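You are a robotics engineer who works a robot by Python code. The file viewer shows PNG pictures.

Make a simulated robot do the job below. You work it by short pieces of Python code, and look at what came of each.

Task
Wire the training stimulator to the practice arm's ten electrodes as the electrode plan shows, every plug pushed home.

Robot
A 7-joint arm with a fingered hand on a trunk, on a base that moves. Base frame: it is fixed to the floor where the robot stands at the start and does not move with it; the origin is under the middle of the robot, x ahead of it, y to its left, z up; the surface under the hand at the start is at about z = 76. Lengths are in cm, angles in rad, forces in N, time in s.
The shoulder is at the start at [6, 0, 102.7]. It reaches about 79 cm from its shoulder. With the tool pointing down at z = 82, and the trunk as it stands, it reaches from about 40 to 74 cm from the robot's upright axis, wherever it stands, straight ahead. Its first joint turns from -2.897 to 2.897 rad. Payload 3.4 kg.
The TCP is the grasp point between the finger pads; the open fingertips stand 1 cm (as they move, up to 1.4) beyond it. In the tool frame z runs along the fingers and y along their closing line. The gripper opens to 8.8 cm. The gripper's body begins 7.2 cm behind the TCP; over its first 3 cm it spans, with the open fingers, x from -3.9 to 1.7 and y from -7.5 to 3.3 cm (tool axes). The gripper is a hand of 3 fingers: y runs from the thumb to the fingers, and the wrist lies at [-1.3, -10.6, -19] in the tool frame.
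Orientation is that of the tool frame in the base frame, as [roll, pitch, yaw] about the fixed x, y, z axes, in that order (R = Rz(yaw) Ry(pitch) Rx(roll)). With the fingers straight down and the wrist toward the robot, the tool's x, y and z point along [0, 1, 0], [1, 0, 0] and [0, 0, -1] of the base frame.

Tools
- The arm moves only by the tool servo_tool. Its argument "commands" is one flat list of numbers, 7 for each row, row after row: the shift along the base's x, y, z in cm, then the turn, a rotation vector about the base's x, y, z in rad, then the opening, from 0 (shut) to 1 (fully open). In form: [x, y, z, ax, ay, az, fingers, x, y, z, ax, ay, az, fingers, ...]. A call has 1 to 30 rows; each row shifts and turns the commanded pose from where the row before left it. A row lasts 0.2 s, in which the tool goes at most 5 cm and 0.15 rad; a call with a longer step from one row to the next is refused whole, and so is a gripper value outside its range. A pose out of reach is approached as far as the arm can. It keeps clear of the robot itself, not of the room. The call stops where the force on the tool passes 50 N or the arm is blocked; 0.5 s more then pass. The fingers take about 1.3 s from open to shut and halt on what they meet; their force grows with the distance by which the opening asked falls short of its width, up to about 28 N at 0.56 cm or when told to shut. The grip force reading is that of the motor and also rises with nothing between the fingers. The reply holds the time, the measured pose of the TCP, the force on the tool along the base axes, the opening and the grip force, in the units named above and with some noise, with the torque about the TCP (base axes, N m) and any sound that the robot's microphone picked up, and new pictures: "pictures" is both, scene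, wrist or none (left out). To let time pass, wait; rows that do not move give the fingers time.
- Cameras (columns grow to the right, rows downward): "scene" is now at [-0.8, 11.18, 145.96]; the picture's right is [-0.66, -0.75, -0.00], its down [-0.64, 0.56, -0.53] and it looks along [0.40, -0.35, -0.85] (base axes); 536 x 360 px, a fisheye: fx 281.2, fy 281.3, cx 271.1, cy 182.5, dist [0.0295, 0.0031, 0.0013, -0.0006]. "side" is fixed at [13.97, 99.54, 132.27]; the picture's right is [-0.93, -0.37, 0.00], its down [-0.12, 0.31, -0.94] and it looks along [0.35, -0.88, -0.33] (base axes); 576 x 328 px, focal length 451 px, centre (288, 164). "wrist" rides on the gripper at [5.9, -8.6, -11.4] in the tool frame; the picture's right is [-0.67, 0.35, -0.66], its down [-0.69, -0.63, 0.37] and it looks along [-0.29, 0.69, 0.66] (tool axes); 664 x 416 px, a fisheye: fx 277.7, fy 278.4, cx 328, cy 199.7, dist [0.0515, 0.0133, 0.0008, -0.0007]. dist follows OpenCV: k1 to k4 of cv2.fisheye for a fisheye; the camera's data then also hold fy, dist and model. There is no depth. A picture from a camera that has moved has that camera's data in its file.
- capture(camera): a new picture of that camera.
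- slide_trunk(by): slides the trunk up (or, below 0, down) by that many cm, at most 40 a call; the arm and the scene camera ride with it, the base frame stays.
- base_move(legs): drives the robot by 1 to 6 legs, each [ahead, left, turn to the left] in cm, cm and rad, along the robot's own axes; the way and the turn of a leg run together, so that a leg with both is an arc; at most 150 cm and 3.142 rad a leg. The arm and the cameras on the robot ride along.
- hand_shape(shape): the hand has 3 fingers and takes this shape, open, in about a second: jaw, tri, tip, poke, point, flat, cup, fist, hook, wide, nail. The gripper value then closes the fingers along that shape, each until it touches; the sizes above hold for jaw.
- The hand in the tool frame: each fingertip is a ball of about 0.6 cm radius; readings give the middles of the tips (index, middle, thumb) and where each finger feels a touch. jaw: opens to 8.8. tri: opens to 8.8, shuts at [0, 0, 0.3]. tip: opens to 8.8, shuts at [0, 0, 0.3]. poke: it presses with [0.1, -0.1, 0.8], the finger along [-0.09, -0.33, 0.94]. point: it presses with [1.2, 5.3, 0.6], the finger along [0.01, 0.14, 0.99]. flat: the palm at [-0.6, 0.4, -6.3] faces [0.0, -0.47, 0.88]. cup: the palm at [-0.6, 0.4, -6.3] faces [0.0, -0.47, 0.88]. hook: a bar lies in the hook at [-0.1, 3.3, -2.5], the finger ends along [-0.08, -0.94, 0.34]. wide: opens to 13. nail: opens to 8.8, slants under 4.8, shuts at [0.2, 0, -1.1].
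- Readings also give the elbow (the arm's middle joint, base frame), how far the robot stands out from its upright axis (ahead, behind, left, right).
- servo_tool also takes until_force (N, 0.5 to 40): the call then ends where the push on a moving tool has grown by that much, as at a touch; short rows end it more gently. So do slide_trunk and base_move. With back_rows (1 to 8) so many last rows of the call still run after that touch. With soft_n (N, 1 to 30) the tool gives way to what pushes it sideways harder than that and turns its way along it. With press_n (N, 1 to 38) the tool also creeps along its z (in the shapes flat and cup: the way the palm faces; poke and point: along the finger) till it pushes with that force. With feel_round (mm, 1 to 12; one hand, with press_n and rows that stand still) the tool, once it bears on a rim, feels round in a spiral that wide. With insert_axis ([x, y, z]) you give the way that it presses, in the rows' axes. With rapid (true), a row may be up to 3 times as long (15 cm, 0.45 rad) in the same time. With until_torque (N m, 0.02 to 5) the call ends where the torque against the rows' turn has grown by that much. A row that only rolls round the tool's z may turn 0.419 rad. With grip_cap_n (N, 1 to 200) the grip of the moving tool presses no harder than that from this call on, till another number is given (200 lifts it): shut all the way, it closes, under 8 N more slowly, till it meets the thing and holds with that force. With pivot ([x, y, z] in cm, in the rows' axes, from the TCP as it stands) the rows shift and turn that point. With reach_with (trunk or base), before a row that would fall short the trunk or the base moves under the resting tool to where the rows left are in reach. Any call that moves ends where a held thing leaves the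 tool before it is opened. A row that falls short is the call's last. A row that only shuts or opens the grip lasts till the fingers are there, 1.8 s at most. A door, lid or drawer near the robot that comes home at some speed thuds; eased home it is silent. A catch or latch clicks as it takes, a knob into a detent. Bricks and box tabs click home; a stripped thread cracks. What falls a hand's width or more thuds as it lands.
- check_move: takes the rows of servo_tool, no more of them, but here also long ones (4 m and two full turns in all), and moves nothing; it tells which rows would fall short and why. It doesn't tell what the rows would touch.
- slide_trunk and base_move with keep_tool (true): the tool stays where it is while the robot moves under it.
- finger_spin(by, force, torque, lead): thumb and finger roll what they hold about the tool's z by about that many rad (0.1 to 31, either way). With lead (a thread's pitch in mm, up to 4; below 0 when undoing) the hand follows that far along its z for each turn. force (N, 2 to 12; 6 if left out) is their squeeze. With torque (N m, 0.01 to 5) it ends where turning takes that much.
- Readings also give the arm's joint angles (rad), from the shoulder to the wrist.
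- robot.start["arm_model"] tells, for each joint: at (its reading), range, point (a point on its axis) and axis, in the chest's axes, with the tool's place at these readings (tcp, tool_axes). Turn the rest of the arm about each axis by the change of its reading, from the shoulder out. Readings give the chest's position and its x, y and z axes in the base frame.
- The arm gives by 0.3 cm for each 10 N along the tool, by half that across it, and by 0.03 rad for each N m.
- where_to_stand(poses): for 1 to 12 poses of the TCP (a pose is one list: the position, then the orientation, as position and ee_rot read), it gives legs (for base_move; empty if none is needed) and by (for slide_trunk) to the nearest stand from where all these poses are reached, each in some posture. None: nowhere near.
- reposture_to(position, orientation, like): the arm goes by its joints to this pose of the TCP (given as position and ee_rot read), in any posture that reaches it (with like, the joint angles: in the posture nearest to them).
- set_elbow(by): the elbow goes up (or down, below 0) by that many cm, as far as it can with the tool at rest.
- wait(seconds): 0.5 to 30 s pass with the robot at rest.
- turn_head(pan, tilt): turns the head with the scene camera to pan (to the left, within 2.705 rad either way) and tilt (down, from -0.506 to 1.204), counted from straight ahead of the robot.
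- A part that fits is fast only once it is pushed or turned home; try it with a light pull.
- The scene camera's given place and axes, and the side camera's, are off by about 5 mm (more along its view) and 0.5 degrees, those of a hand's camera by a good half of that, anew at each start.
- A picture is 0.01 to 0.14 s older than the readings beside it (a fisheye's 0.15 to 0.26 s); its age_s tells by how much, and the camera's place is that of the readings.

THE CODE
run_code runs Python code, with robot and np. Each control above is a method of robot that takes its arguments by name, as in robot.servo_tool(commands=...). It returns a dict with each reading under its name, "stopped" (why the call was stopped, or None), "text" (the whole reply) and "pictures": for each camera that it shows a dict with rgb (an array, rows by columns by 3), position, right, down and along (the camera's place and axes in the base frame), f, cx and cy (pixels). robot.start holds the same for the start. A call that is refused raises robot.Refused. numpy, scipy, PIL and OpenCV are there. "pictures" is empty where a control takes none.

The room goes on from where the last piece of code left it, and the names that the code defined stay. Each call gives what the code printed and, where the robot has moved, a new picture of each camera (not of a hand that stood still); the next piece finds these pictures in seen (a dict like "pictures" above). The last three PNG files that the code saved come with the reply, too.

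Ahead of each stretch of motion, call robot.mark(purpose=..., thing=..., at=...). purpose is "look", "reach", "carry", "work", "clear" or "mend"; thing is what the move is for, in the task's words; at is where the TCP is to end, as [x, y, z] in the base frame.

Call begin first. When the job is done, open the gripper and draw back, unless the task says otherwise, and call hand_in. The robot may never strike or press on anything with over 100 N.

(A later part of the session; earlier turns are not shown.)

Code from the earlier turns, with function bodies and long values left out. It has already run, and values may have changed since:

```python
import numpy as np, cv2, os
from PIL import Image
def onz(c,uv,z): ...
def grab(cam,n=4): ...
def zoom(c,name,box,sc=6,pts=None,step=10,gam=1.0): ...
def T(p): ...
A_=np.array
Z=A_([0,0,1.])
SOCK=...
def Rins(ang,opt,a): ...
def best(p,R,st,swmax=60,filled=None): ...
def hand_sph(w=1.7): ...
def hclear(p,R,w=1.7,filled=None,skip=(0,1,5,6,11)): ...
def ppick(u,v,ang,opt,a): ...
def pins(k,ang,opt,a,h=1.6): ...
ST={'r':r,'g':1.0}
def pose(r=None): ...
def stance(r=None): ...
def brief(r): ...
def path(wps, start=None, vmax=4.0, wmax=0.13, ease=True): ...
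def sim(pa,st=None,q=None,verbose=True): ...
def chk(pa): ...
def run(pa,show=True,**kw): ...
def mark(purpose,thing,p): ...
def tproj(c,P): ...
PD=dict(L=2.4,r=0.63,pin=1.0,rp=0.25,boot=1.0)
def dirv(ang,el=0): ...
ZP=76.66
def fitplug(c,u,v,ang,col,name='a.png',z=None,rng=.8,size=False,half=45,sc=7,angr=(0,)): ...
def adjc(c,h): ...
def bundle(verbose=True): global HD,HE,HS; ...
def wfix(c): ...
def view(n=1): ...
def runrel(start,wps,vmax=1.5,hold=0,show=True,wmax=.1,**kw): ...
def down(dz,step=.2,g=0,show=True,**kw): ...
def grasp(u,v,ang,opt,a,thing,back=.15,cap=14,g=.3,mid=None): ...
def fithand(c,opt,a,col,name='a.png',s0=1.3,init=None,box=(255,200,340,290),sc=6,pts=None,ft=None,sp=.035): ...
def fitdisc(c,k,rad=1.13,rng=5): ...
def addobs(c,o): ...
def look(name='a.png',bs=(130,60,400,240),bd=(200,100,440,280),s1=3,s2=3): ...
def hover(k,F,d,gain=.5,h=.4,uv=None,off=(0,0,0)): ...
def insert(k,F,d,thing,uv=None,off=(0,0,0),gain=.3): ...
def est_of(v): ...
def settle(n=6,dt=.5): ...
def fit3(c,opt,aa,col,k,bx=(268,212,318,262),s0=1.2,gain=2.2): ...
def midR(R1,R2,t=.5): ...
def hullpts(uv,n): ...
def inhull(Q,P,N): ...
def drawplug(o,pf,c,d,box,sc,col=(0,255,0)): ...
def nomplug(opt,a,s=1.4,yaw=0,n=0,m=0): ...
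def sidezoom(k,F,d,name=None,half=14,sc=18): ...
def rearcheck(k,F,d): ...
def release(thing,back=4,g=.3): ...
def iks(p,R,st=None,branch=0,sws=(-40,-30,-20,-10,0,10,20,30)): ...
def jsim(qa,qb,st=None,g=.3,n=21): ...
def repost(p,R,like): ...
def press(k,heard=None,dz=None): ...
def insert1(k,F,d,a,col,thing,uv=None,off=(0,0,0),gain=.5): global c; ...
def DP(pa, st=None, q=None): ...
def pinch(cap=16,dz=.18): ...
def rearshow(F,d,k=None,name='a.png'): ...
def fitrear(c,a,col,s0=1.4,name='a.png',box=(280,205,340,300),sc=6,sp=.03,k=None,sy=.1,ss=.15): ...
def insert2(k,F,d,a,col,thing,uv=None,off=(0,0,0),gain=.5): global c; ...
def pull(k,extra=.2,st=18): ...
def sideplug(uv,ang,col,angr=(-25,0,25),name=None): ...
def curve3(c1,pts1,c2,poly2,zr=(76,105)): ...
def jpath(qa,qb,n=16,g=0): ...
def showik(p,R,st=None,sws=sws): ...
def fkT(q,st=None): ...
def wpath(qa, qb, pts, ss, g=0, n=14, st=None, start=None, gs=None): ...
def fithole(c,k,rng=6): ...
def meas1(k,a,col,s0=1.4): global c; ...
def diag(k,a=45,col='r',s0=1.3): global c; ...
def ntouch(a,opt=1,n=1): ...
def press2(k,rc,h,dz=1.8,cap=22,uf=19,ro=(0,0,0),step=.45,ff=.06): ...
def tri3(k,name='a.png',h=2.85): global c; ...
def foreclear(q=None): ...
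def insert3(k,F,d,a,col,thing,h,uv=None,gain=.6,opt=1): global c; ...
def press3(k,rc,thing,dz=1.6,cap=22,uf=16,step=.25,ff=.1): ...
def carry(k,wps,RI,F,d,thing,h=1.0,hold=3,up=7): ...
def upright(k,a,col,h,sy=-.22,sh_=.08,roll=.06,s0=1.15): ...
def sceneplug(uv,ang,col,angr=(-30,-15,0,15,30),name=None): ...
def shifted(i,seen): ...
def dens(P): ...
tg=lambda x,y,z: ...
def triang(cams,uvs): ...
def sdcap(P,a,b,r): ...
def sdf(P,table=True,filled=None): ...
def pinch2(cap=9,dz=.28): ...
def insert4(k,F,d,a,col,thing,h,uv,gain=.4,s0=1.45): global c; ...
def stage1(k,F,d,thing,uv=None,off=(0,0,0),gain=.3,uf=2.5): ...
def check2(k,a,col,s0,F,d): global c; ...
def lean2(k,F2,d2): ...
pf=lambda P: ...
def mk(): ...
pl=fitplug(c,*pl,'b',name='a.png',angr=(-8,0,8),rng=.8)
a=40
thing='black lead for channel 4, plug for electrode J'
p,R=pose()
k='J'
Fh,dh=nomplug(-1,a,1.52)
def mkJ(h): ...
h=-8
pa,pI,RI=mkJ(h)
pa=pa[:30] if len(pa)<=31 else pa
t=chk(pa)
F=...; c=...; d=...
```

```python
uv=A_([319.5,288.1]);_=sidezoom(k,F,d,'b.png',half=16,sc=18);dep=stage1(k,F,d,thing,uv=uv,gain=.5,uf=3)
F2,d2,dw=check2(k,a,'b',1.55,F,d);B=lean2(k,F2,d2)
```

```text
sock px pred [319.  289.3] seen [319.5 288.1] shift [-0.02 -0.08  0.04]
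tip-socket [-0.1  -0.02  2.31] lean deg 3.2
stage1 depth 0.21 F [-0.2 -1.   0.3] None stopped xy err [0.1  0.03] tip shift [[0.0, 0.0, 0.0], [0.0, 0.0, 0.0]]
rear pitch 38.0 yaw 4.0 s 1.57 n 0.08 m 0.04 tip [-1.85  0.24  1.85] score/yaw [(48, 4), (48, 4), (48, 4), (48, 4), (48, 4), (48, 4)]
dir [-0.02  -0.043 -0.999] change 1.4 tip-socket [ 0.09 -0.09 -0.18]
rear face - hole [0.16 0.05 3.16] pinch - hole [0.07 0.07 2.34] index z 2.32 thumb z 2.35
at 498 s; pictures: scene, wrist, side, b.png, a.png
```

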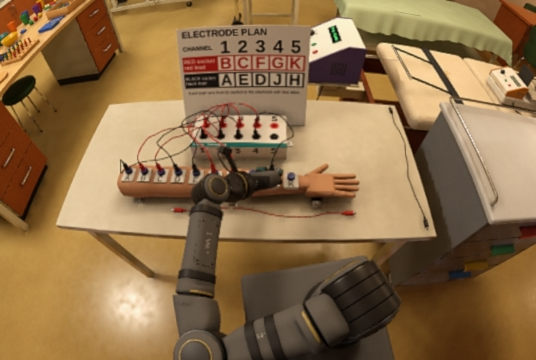

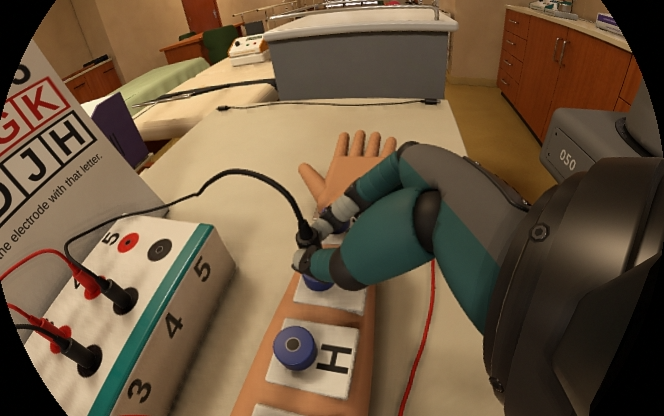

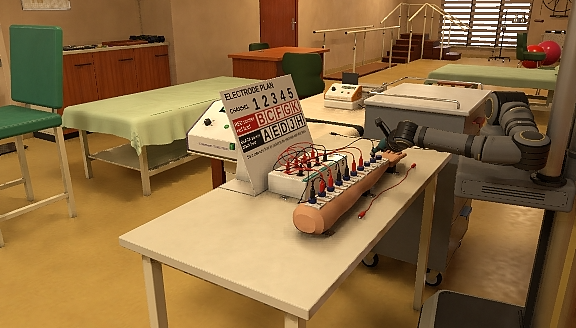

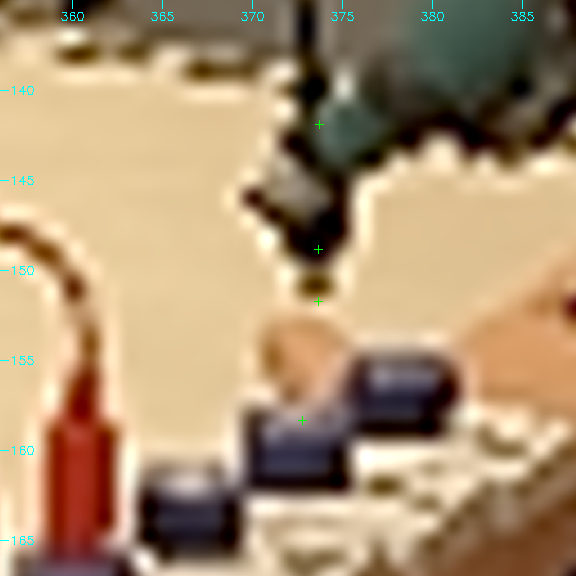

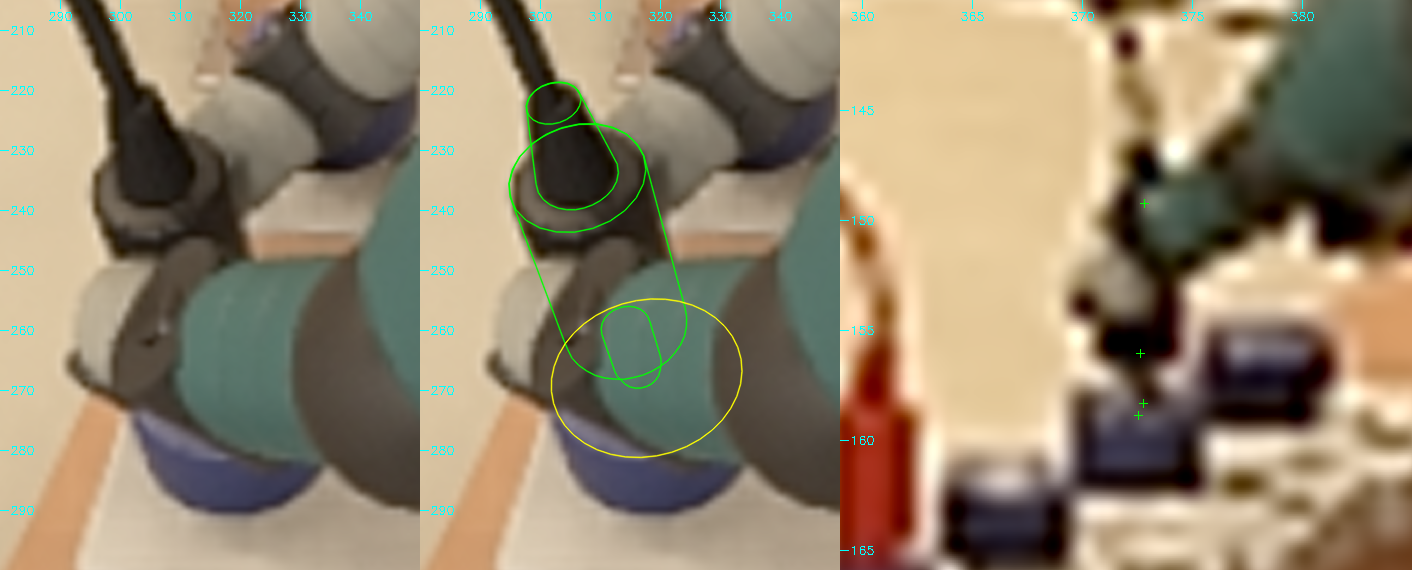

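```python
ok=press3(k,A_([-.14,-.02,0]),thing,dz=1.7,ff=.1,uf=17);brief(ST['r'])
F3,d3,dw=check2(k,a,'b',1.4,F,d);B=lean2(k,F3,d3)
```

```text
press depth 1.13 F [ 0.  -2.4  5.9] heard snap gf 22.3 stopped [[0.01, 0.96, 0.25], [0.05, -0.82, 0.17]]
pull n=1 depth 0.98 F [ 1.2 -1.8 -2.9] mean [0.19, -2.55, -2.84] None
HOLDS
t 501.5 stop: None | p [ 46.73 -34.7   86.02] F [ 1.2 -1.8 -2.9] Tq [ 0.01  0.02 -0.04] w 0.69 gf 22.0 q [-1.9   1.77 -1.48  2.08  0.9   1.01  2.28]
    {'mean force': [0.19, -2.55, -2.84], 'fingertips': [[0.01, 0.96, 0.25], [-0.73, -0.25, -4.85], [-0.07, -0.7, 0.11]], 'touch': [[-0.02, 0.86, 0.29], None, [-0.15, -0.53, 0.2]], "joints allow a turn about the tool's z of": [2.793, -0.175]}
rear pitch 39.0 yaw 3.4 s 1.49 n 0.12 m 0.00 tip [-1.85  0.28  1.8 ] score/yaw [(45, 3), (45, 3), (45, 3), (45, 3), (45, 4), (45, 4)]
dir [-0.011 -0.036 -0.999] change 1.5 tip-socket [-0.04 -0.01 -0.9 ]
rear face - hole [-0.01  0.11  2.45] pinch - hole [-0.14  0.09  1.54] index z 1.51 thumb z 1.57
at 501 s; pictures: scene, wrist, side, a.png
```

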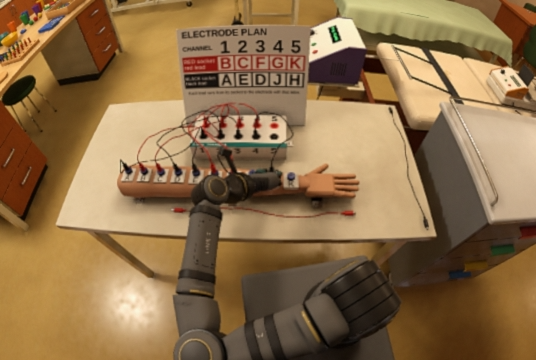

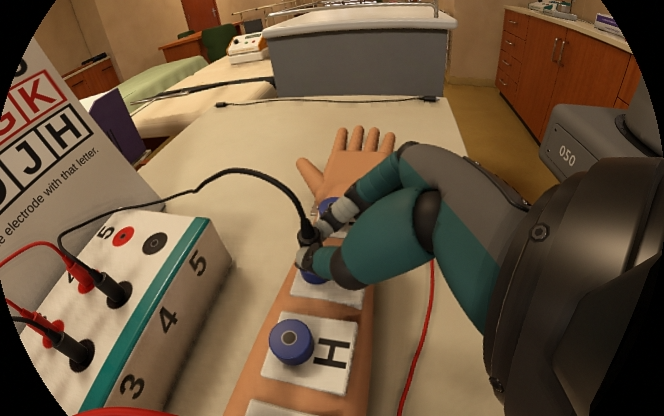

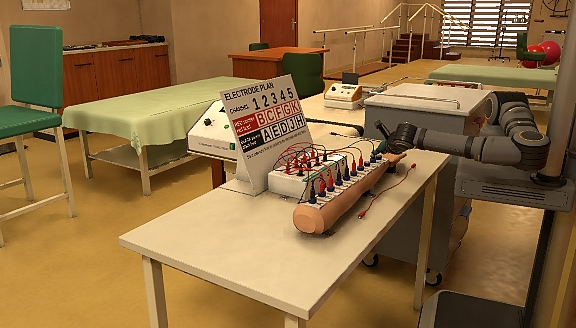

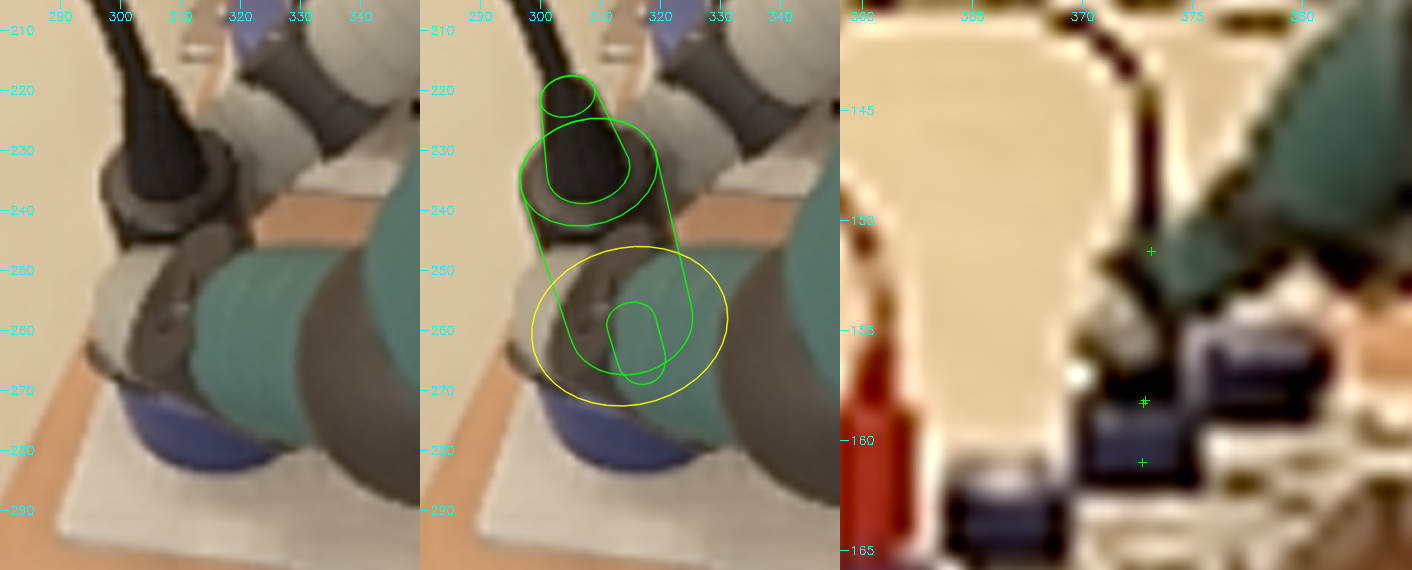

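```python
pl=sceneplug((426,222),180,'b',name='a.png',angr=(-10,0,10));print(pl)
pw=fitplug(c,35.5,-81.1,180,'b',name='b.png',angr=(-10,0,10),rng=1.2,half=25,sc=12)
p,R=pose();a=42;pP,RP=ppick(35.5,-81.1,180,-1,a);print(hclear(pP,RP));showik(pP+Z*5,RP)
def mk():
    wps=[(p-R[:,2]*3.5+Z*1.0,R,.3),(A_([41,-42,94]),midR(R,RP,.2),.3),(A_([37,-69,90]),midR(R,RP,.8),.3),(pP+Z*5,RP,.3)]
    pa=path(wps,vmax=3.8,wmax=.12);pa+=pa[-1:]*3;return pa
g_=ST['g'];ST['g']=.3;pa=mk();ST['g']=g_;sim(pa);chk(pa)
```

```text
plug [ 35.78 -81.3 ] ang 177.2 [] score 0.64
(np.float64(35.78232683922013), np.float64(-81.30194467695401), np.float64(177.22211201606436))
plug [ 35.89 -80.64] ang 187.1 [] score 0.37
(np.float64(1.9), 7)
  b 0 sw -60 [-0.13  1.25 -1.13  1.71  0.17  0.89  0.7 ] m 0.81
  b 0 sw -45 [-0.01  1.07 -0.93  1.71 -0.17  0.88  0.93] m 0.86
  b 0 sw -30 [ 0.16  0.91 -0.68  1.71 -0.49  0.94  1.15] m 0.86
  b 0 sw -15 [ 0.4   0.81 -0.36  1.71 -0.77  1.05  1.33] m 0.86
  b 0 sw 0 [ 0.7   0.77  0.    1.71 -1.02  1.19  1.45] m 0.82
  b 0 sw 15 [ 0.99  0.81  0.36  1.71 -1.23  1.35  1.53] m 0.65
  b 0 sw 30 [ 1.23  0.91  0.68  1.71 -1.42  1.53  1.58] m 0.48
  b 0 sw 45 [ 1.41  1.07  0.93  1.71 -1.61  1.71  1.59] m 0.30
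  b 0 sw 60 [ 1.53  1.25  1.13  1.71 -1.81  1.89  1.56] m 0.12
  b 1 sw -30 [ 0.16  0.91 -0.68  1.71  2.65 -0.94 -1.99] m 0.21
  b 1 sw -15 [ 0.4   0.81 -0.36  1.71  2.37 -1.05 -1.82] m 0.49
  b 1 sw 0 [ 0.7   0.77  0.    1.71  2.13 -1.19 -1.69] m 0.74
  b 1 sw 15 [ 0.99  0.81  0.36  1.71  1.91 -1.35 -1.61] m 0.65
  b 1 sw 30 [ 1.23  0.91  0.68  1.71  1.72 -1.53 -1.56] m 0.48
  b 1 sw 45 [ 1.41  1.07  0.93  1.71  1.53 -1.71 -1.56] m 0.30
  b 1 sw 60 [ 1.53  1.25  1.13  1.71  1.33 -1.89 -1.58] m 0.12
  n=19 margin 0.15 dq 0.24 hand 2.0 (row 0) forearm 13.9 wristR 26 sw -96..-48 qend [-0.09  1.17 -1.05  1.71  0.04  0.88  0.79]
  check: would fall short: row 3 (row 3: the arm would meet the robot's body; short by 1.1 cm and 0.035 rad; another posture of the arm reaches the last pose; with reach_with the robot looks for a place from which the rows are in reach)
at 501 s; pictures: scene, wrist, side, a.png, b.png
```

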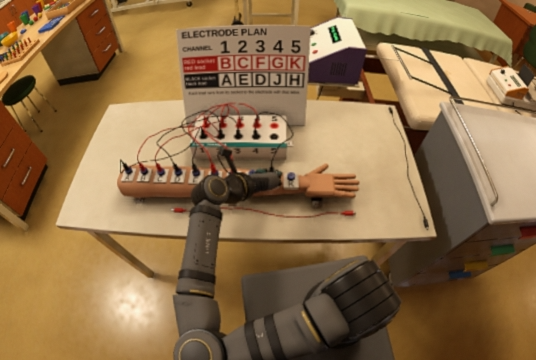

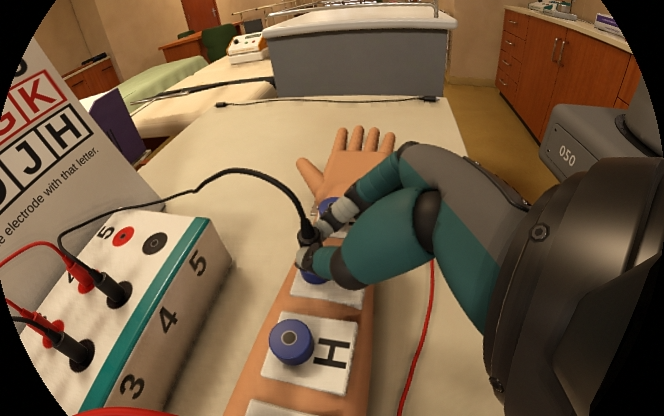

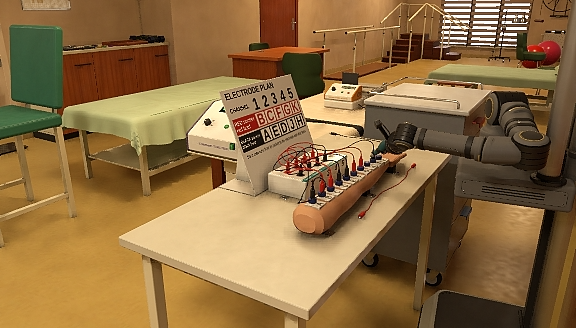

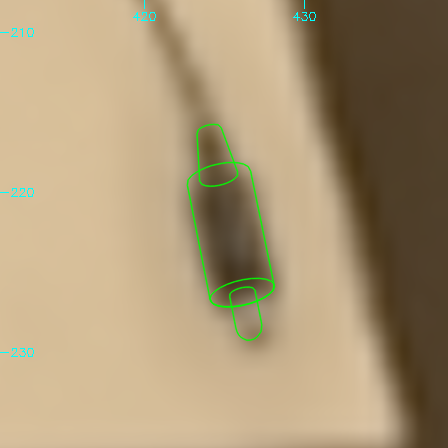

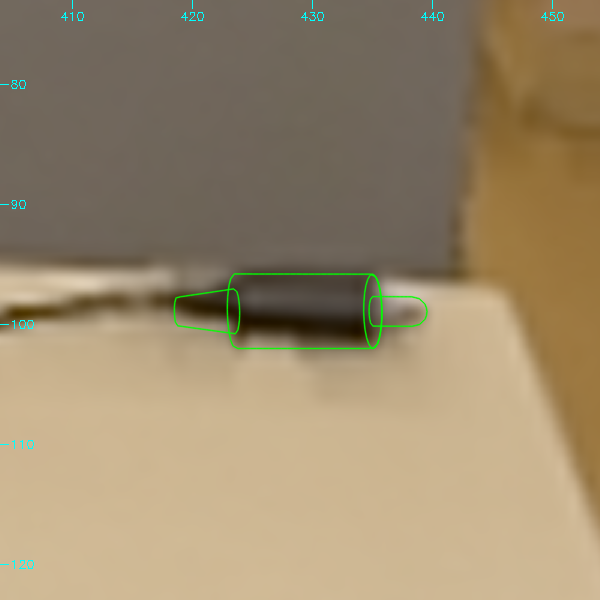

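```python
hv=dirv(h)
def mk(b1=2.0,z1=1.5,f1=.05,w2=(44,-39,93),f2=.25):
    wps=[(p-hv*b1+Z*z1,midR(R,RP,f1),.3),(A_(w2,float),midR(R,RP,f2),.3),(A_([38.5,-68,91]),midR(R,RP,.8),.3),(pP+Z*5,RP,.3)]
    pa=path(wps,vmax=3.8,wmax=.12);pa+=pa[-1:]*3;return pa
g_=ST['g'];ST['g']=.3
for kw in [dict(),dict(b1=1.8,z1=1.8,f1=.1,w2=(44,-38,92),f2=.3),dict(b1=1.6,z1=2,f1=.12,w2=(44.3,-40,92),f2=.35)]:
    pa=mk(**kw);print(kw);sim(pa);chk(pa)
ST['g']=g_
```

```text
{}
  n=19 margin 0.34 dq 0.21 hand 2.2 (row 0) forearm 13.8 wristR 31 sw -94..-48 qend [-0.09  1.17 -1.05  1.71  0.04  0.88  0.79]
  check: every row is in reach
{'b1': 1.8, 'z1': 1.8, 'f1': 0.1, 'w2': (44, -38, 92), 'f2': 0.3}
  n=21 margin 0.36 dq 0.19 hand 1.6 (row 0) forearm 12.7 wristR 31 sw -94..-48 qend [-0.09  1.17 -1.05  1.71  0.04  0.88  0.79]
  check: every row is in reach
{'b1': 1.6, 'z1': 2, 'f1': 0.12, 'w2': (44.3, -40, 92), 'f2': 0.35}
  n=20 margin 0.38 dq 0.19 hand 1.5 (row 0) forearm 12.6 wristR 32 sw -94..-48 qend [-0.09  1.17 -1.05  1.71  0.04  0.88  0.79]
  check: every row is in reach
at 501 s; pictures: scene, wrist, side
```

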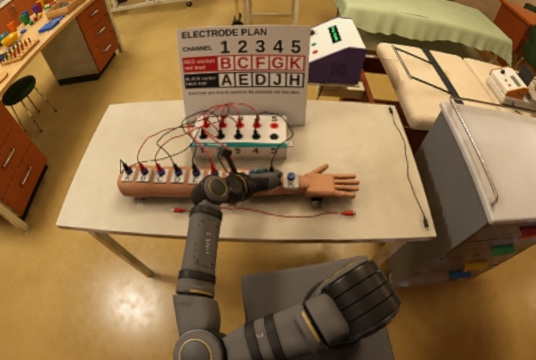

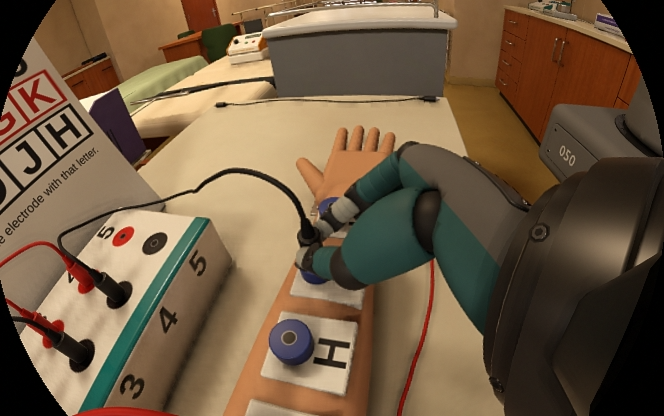

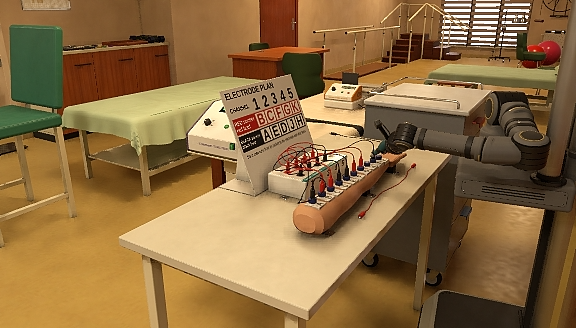

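```python
release(thing);p,R=pose();pa=mk(b1=2.2,w2=(43.7,-38.5,93));t=chk(pa)
if t.startswith('every'):
    thing='black lead for channel 5';mark('reach',thing,pP);r=run(pa)
    c=view(3);pl=fitplug(c,35.6,-81.1,180,'b',name='a.png',angr=(-8,0,8),rng=.8)
    im=zoom(c,None,(200,130,360,330),4,pts=tproj(c,[[u_,-83.3,76.05] for u_ in (33,35,37,39,41)]));Image.fromarray(im).save('b.png');look('l.png')
```

```text
released w 2.74 None None
  check: every row is in reach
t 507.8 stop: None | p [ 35.81 -81.08  81.89] F [-0.  -0.3 -0.3] Tq [0.01 0.01 0.01] w 2.73 gf 0.0 q [-0.16  1.31 -1.18  1.7   0.27  0.91  0.64]
    {'mean force': [0.5, -0.12, -0.41], 'fingertips': [[-0.03, 1.92, 0.23], [-0.58, -0.26, -4.03], [0.04, -2.05, 0.22]], "joints allow a turn about the tool's z of": [1.396, -2.793]}
plug [ 36.18 -81.06] ang 184.0 [] score 0.19
at 508 s; pictures: scene, wrist, side, a.png, b.png, l.png
```

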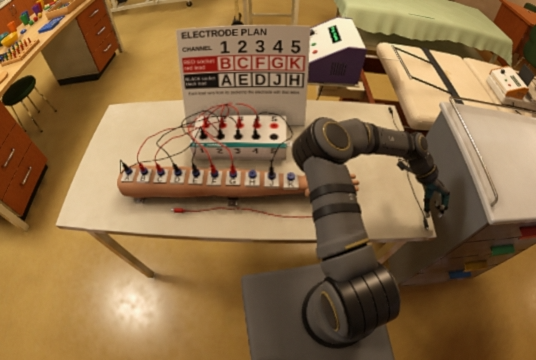

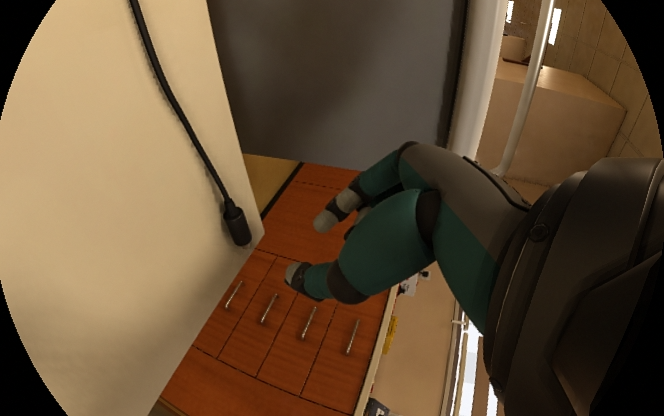

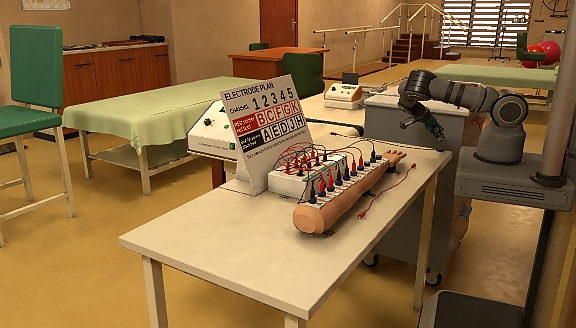

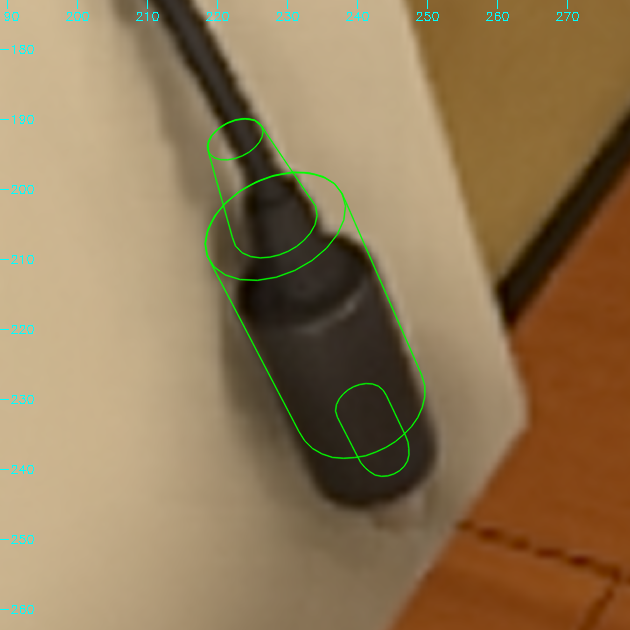

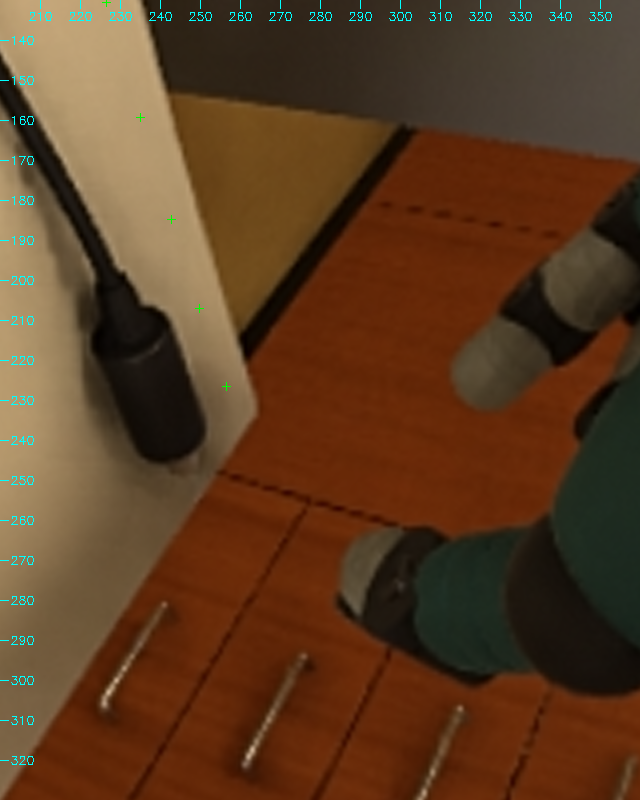

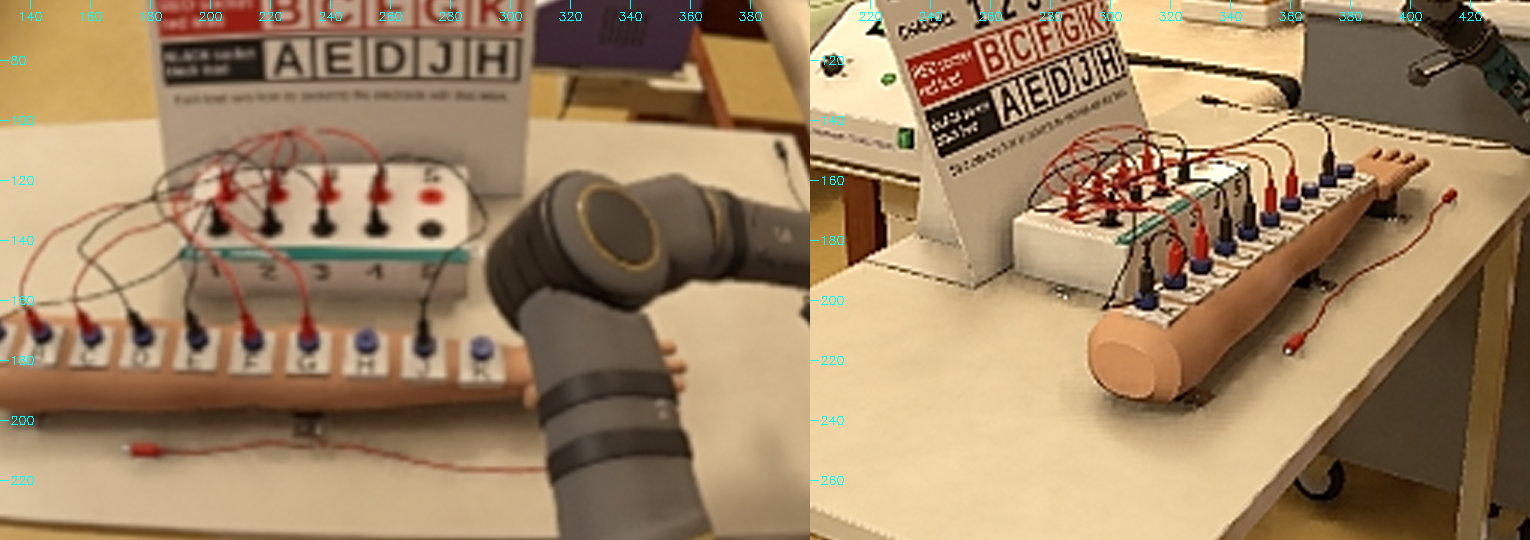

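```python
P=T(onz(c,(237,226),ZP));print(P);pl=fitplug(c,P[0],P[1],180,'b',name='a.png',angr=(-8,0,8),rng=.4)
print('edge',T(onz(c,(253,200),76.05)),T(onz(c,(264,233),76.05)))
Cs=adjc(grab('scene',5),HS);Cd=adjc(grab('side',5),HD)
a1=zoom(Cs,None,(240,100,310,185),9,step=10,gam=.85);a2=zoom(Cd,None,(305,105,395,190),9,step=10,gam=.85);Image.fromarray(np.hstack([a1,a2])).save('b.png')
```

```text
[ 35.549 -81.016  76.66 ]
plug [ 36.16 -81.06] ang 185.2 [] score 0.19
edge [ 35.21  -83.825  76.05 ] [ 31.663 -83.883  76.05 ]
at 508 s; pictures: a.png, b.png
```

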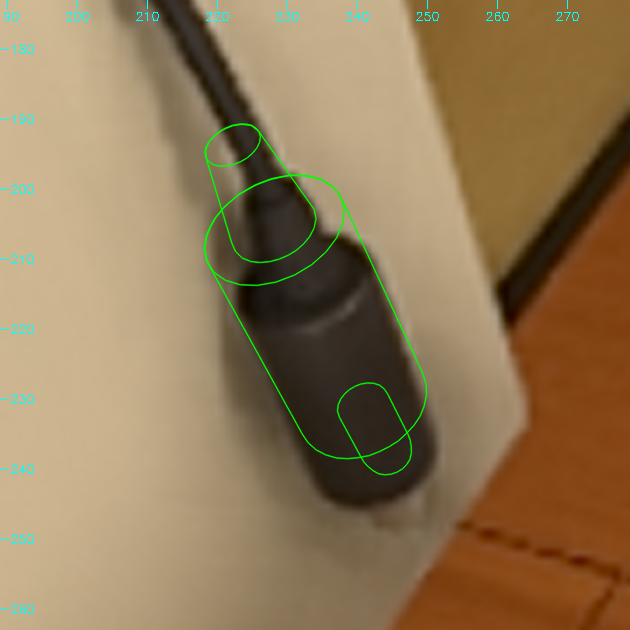

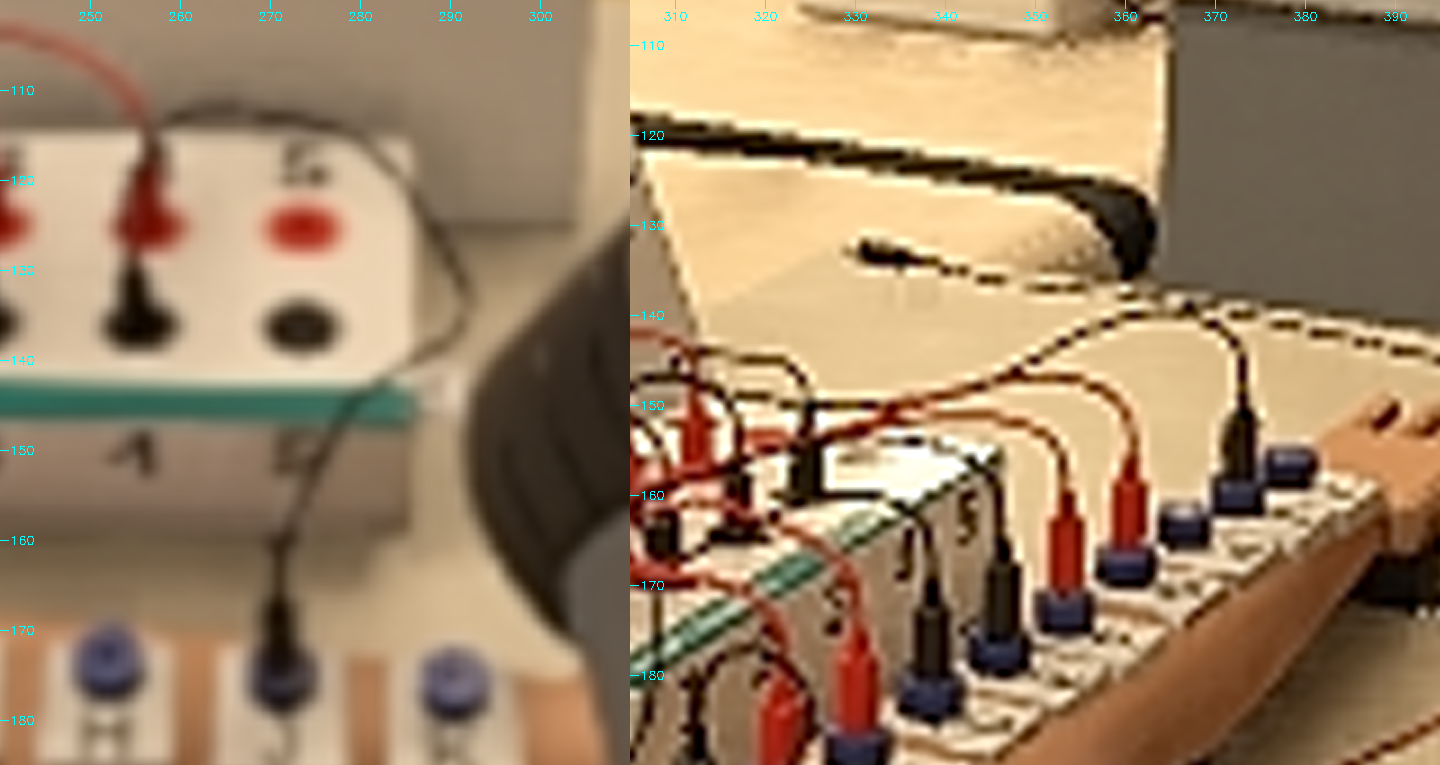

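```python
cb=dict(c);cb['rgb']=np.clip(np.asarray(c['rgb'],float)*1.6,0,255).astype(np.uint8)
pl=fitplug(cb,35.55,-81.02,180,'b',name='a.png',angr=(-8,0,8),rng=.4)
def trace(Cs,Cd,ps,pd_,zr=(76,100)):
    pd_=A_(pd_,float);t=np.linspace(0,len(pd_)-1,400);D=np.stack([np.interp(t,np.arange(len(pd_)),pd_[:,i]) for i in (0,1)],1);out=[]
    for uv in ps:
        zs=np.arange(*zr,.1);P=A_([T(onz(Cs,uv,z)) for z in zs]);q=tproj(Cd,P);e=np.linalg.norm(q[:,None]-D[None],axis=2).min(1)
        i=e.argmin();out.append(P[i]);print(uv,P[i].round(1),'err %.1f'%e[i],q[i].round(0))
    return A_(out)
CJ=trace(Cs,Cd,[(271,162),(273,154),(277,147),(282,142),(288,139),(292,134),(288,125),(282,116),(275,113),(266,111.5),(258,114)],[(373,150),(372.5,144),(370,141),(365,139.7),(358,140.5),(352,144),(346,147),(340,148.5),(333,150),(322,150),(316,149),(311,147),(312,144),(321,145),(324.5,149)])
```

```text
plug [ 35.48 -81.04] ang 180.4 [] score 0.46
(271, 162) [ 47.3 -34.9  89.2] err 0.1 [373. 144.]
(273, 154) [ 49.2 -35.4  90.1] err 0.1 [368. 141.]
(277, 147) [ 52.1 -36.4  89.5] err 0.0 [361. 140.]
(282, 142) [ 56.  -37.8  87.1] err 0.0 [352. 144.]
(288, 139) [ 59.1 -39.7  85. ] err 0.1 [346. 147.]
(292, 134) [ 62.7 -41.1  83.4] err 0.1 [338. 149.]
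(288, 125) [ 67.4 -40.   82.5] err 0.1 [325. 150.]
(282, 116) [ 70.9 -38.1  83.1] err 0.0 [314. 148.]
(275, 113) [ 70.9 -35.8  84.4] err 0.1 [311. 146.]
(266, 111.5) [ 69.2 -33.   86.5] err 0.8 [311. 143.]
(258, 114) [ 67.8 -30.6  86.7] err 0.0 [312. 145.]
at 508 s; pictures: a.png
```

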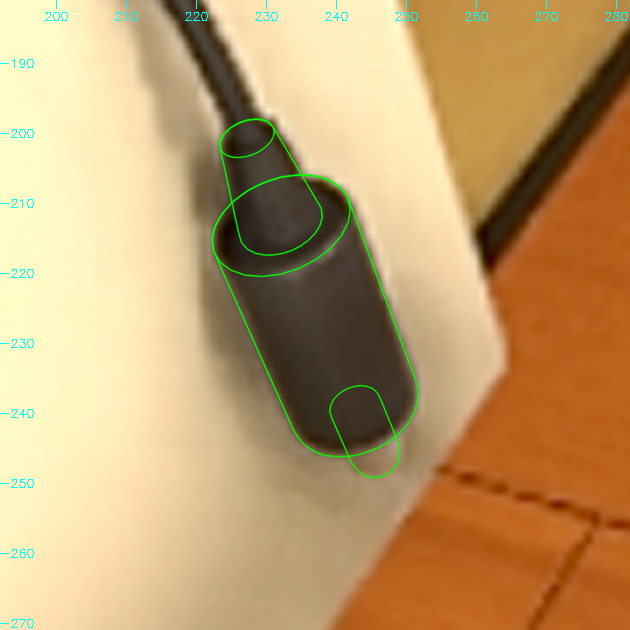

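```python
a=42;r=grasp(*pl,-1,a,thing,back=.3)
r=pinch2();ntouch(a,-1)
c=view(3);cb=dict(c);cb['rgb']=np.clip(np.asarray(c['rgb'],float)*1.6,0,255).astype(np.uint8);F,d=fitrear(cb,a,'b',s0=1.5,name='a.png',box=(275,200,360,310))
def dens(C,n=8):
    t=np.linspace(0,len(C)-1,len(C)*n);return np.stack([np.interp(t,np.arange(len(C)),C[:,i]) for i in range(3)],1)
def cclear(p,R,C,w=1.7):
    H=hand_sph(w);P=p+H[:,:3]@R.T;dd=np.linalg.norm(P[:,None]-dens(C)[None],axis=2)-H[:,3:4];i=np.unravel_index(dd.argmin(),dd.shape);return round(dd.min(),1),int(i[0]),dens(C)[i[1]].round(1)
for h_ in (-30,-20,-10,0,10,20,30,45):
    pI,RI=pins('b5',h_,-1,a);print(h_,hclear(pI,RI),cclear(pI,RI,CJ),best(pI,RI,stance(),swmax=80))
```

```text
t 510.4 stop: stopped in row 5: the force on the tool changed by as much as was asked; the commanded pose now lies on the row's line, as far along as the tool got | p [ 36.1  -81.08  76.89] F [ 0.7 -0.1  1.4] Tq [ 0.   -0.01  0.01] w 2.73 gf 0.2 q [-0.12  1.41 -1.1   1.64  0.3   0.86  0.71]
    {'fingertips': [[-0.03, 1.92, 0.23], [-0.58, -0.26, -4.03], [0.04, -2.05, 0.22]], 'touch': [[0.38, 2.13, 0.93], None, None], "joints allow a turn about the tool's z of": [1.222, -2.793], 'stopped in row 5': "the force on the tool changed by as much as was asked; the commanded pose now lies on the row's line, as far along as the tool got"}
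t 512.3 stop: None | p [ 36.06 -81.05  76.96] F [ 0.5 -1.2  4.6] Tq [-0.04  0.    0.  ] w 0.83 gf 9.5 q [-0.12  1.41 -1.1   1.64  0.3   0.86  0.71]
    {'mean force': [-0.71, -1.65, 5.18], 'fingertips': [[0.07, 0.8, 0.34], [-0.65, -0.31, -4.25], [0.03, -1.14, 0.21]], 'touch': [[0.02, 0.72, 0.61], None, [-0.02, -0.81, 0.19]], "joints allow a turn about the tool's z of": [1.222, -2.793]}
touch offsets [-0.17, 0.05] tip distance 1.94
rear pitch 42.2 yaw -1.8 s 1.47 n 0.11 m 0.02 tip [-1.67 -0.22  1.98] score/yaw [(13, -2), (13, -2), (13, -2), (13, -1), (13, -1), (13, -1)]
-30 (np.float64(1.2), 2) (np.float64(1.5), 9, array([ 55.1, -37.5,  87.7])) (np.float64(0.5087246689728704), array([-0.488,  1.167, -0.094,  0.98 ,  2.305, -1.498,  0.142]))
-20 (np.float64(1.8), 2) (np.float64(0.4), 9, array([ 55.1, -37.5,  87.7])) (np.float64(0.6633658723333127), array([-0.445,  1.026,  0.   ,  1.245,  2.12 , -1.344,  0.193]))
-10 (np.float64(2.0), 10) (np.float64(-0.5), 9, array([ 55.5, -37.7,  87.4])) (np.float64(0.6402638068019936), array([-0.595,  0.93 , -0.216,  1.457,  2.149, -1.086,  0.168]))
0 (np.float64(2.0), 10) (np.float64(-0.2), 9, array([ 56.3, -38. ,  86.9])) (np.float64(0.5180772041780882), array([-1.303,  1.533, -1.34 ,  1.634,  0.601,  0.669,  2.278]))
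10 (np.float64(2.0), 10) (np.float64(0.2), 12, array([ 54.2, -37.2,  88.2])) (np.float64(0.6576061468316432), array([-1.31 ,  1.38 , -1.234,  1.783,  0.492,  0.384,  2.195]))
20 (np.float64(1.7), 14) (np.float64(-0.6), 14, array([ 50.3, -35.8,  89.9])) (np.float64(0.6632273408489271), array([-1.323,  1.363, -1.238,  1.902,  1.093,  0.201,  1.493]))
30 (np.float64(1.5), 15) (np.float64(-1.6), 14, array([ 50.6, -35.9,  89.8])) (np.float64(0.5746341031796518), array([-1.328,  1.425, -1.284,  1.991,  2.152,  0.303,  0.387]))
45 (np.float64(2.0), 0) (np.float64(-0.3), 14, array([ 52. , -36.3,  89.5])) (np.float64(0.5064087341922612), array([-1.116,  1.12 , -1.103,  2.059, -0.332, -0.488,  2.413]))
at 512 s; pictures: scene, wrist, side, a.png
```

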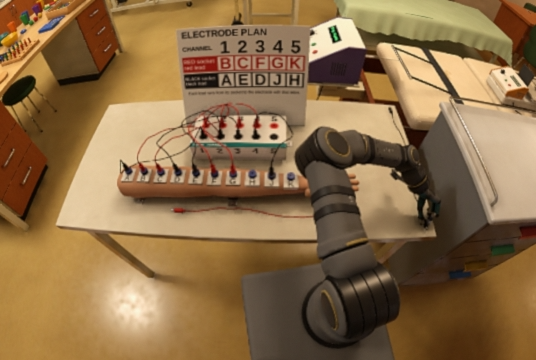

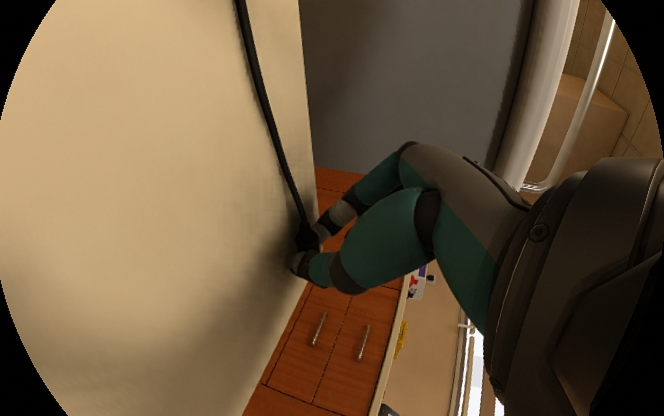

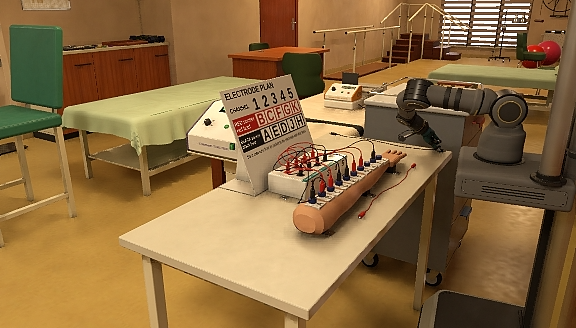

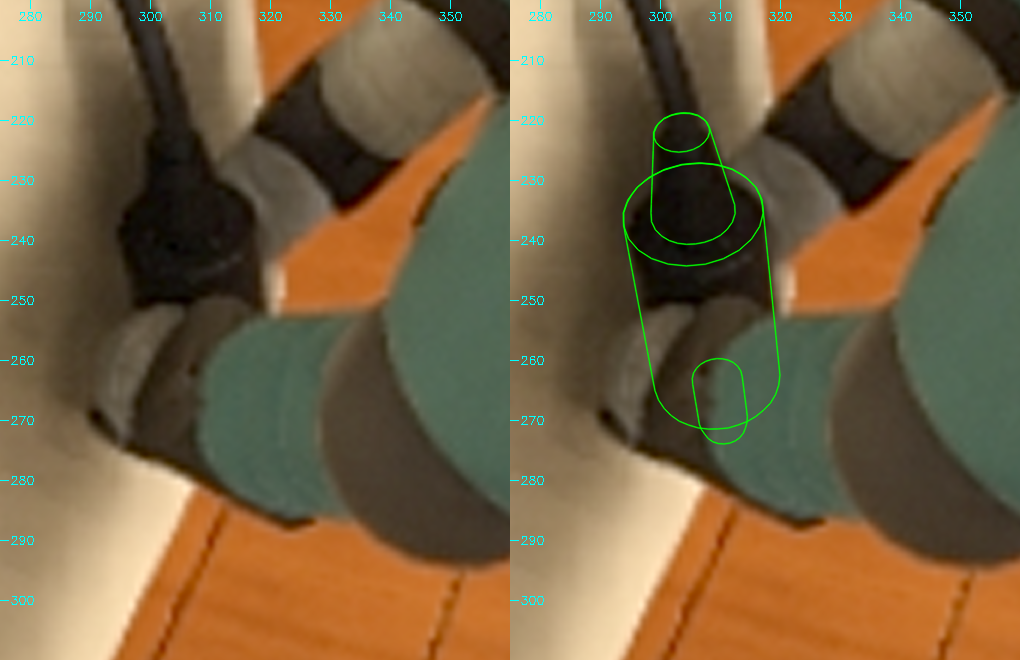

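```python
p,R=pose();k='b5';Fh,dh=nomplug(-1,a,1.52)
def mkb(h):
    RI=Rins(h,-1,a);pI=SOCK[k]+Z*2.4-RI@(Fh+dh*PD['pin'])
    wps=[(p+Z*4+A_([.3,.3,0]),midR(R,RI,.04),0),(A_([41,-76,97]),midR(R,RI,.4),0),(A_([50,-60,106]),midR(R,RI,.75),0),(A_([59.5,-41,101]),midR(R,RI,.97),0),(pI+Z*5,RI,0),(pI,RI,0)]
    pa=path(wps,vmax=3.4);pa+=pa[-1:]*3;return pa,pI,RI
for h in (-25,-20,-12):
    pa,pI,RI=mkb(h);print(h);sim(pa);chk(pa);print(hclear(pI-Z*3.4,RI),min([cclear(q_,R_,CJ)[0] for q_,R_,_ in pa]),cclear(pI-Z*3.4,RI,CJ))
```

```text
-25
  n=27 margin 0.38 dq 0.13 hand 3.7 (row 0) forearm 6.6 wristR 34 sw -82..-56 qend [-1.07  1.55 -1.42  1.16  0.46  1.28  2.62]
  check: every row is in reach
(np.float64(1.6), 2) 1.9 (np.float64(0.8), 9, array([ 55.1, -37.5,  87.7]))
-20
  n=27 margin 0.45 dq 0.13 hand 3.7 (row 0) forearm 6.9 wristR 33 sw -82..-54 qend [-1.14  1.54 -1.42  1.28  0.48  1.16  2.55]
  check: every row is in reach
(np.float64(1.8), 10) 1.9 (np.float64(0.2), 9, array([ 55.1, -37.5,  87.7]))
-12
  n=27 margin 0.53 dq 0.14 hand 3.7 (row 0) forearm 6.4 wristR 32 sw -82..-52 qend [-1.22  1.5  -1.39  1.45  0.48  0.97  2.45]
  check: every row is in reach
(np.float64(1.8), 10) 1.9 (np.float64(-0.6), 9, array([ 55.5, -37.7,  87.4]))
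at 512 s; pictures: scene, wrist, side
```

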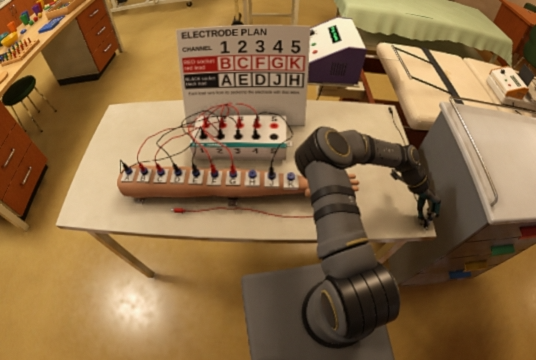

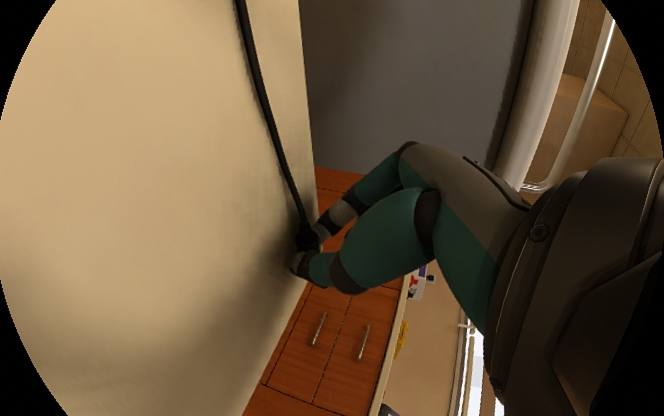

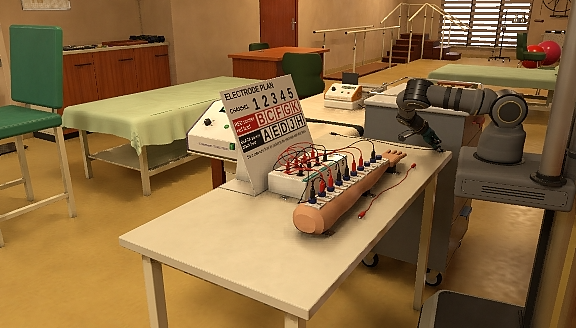

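```python
h=-22;pa,pI,RI=mkb(h);t=chk(pa)
if t.startswith('every'):
    mark('carry',thing,pI-Z*3.4);r=run(pa)
    if not r['stopped']:
        settle();c=view(3);F,d=fitrear(c,a,'b',s0=1.52,name='a.png',box=(275,200,360,310),k=k);ntouch(a,-1);_=sidezoom(k,F,d,'b.png',half=16,sc=18);look('l.png',bs=(190,80,440,240))
```

```text
check: every row is in reach
t 518.0 stop: None | p [ 62.18 -35.4   87.3 ] F [-0.4 -0.5 -0.1] Tq [ 0.03 -0.   -0.03] w 0.59 gf 3.6 q [-1.11  1.74 -1.67  1.22  0.79  1.31  2.44]
    {'mean force': [-0.15, 0.0, -0.63], 'fingertips': [[0.06, 0.9, 0.38], [-0.72, -0.2, -4.69], [0.12, -1.33, 0.28]], 'touch': [[0.11, 0.46, 0.41], None, [0.07, -0.81, 0.31]], "joints allow a turn about the tool's z of": [0.873, -6.283]}
settled after 1 [0.06 0.9  0.38] [ 0.12 -1.33  0.28]
rear pitch 39.3 yaw -0.6 s 1.47 n 0.04 m 0.05 tip [-1.76 -0.19  1.89] score/yaw [(50, -1), (50, -1), (50, -1), (50, -1), (50, -1), (50, -1)]
touch offsets [-0.02, 0.01] tip distance 2.23
at 519 s; pictures: scene, wrist, side, a.png, b.png, l.png
```

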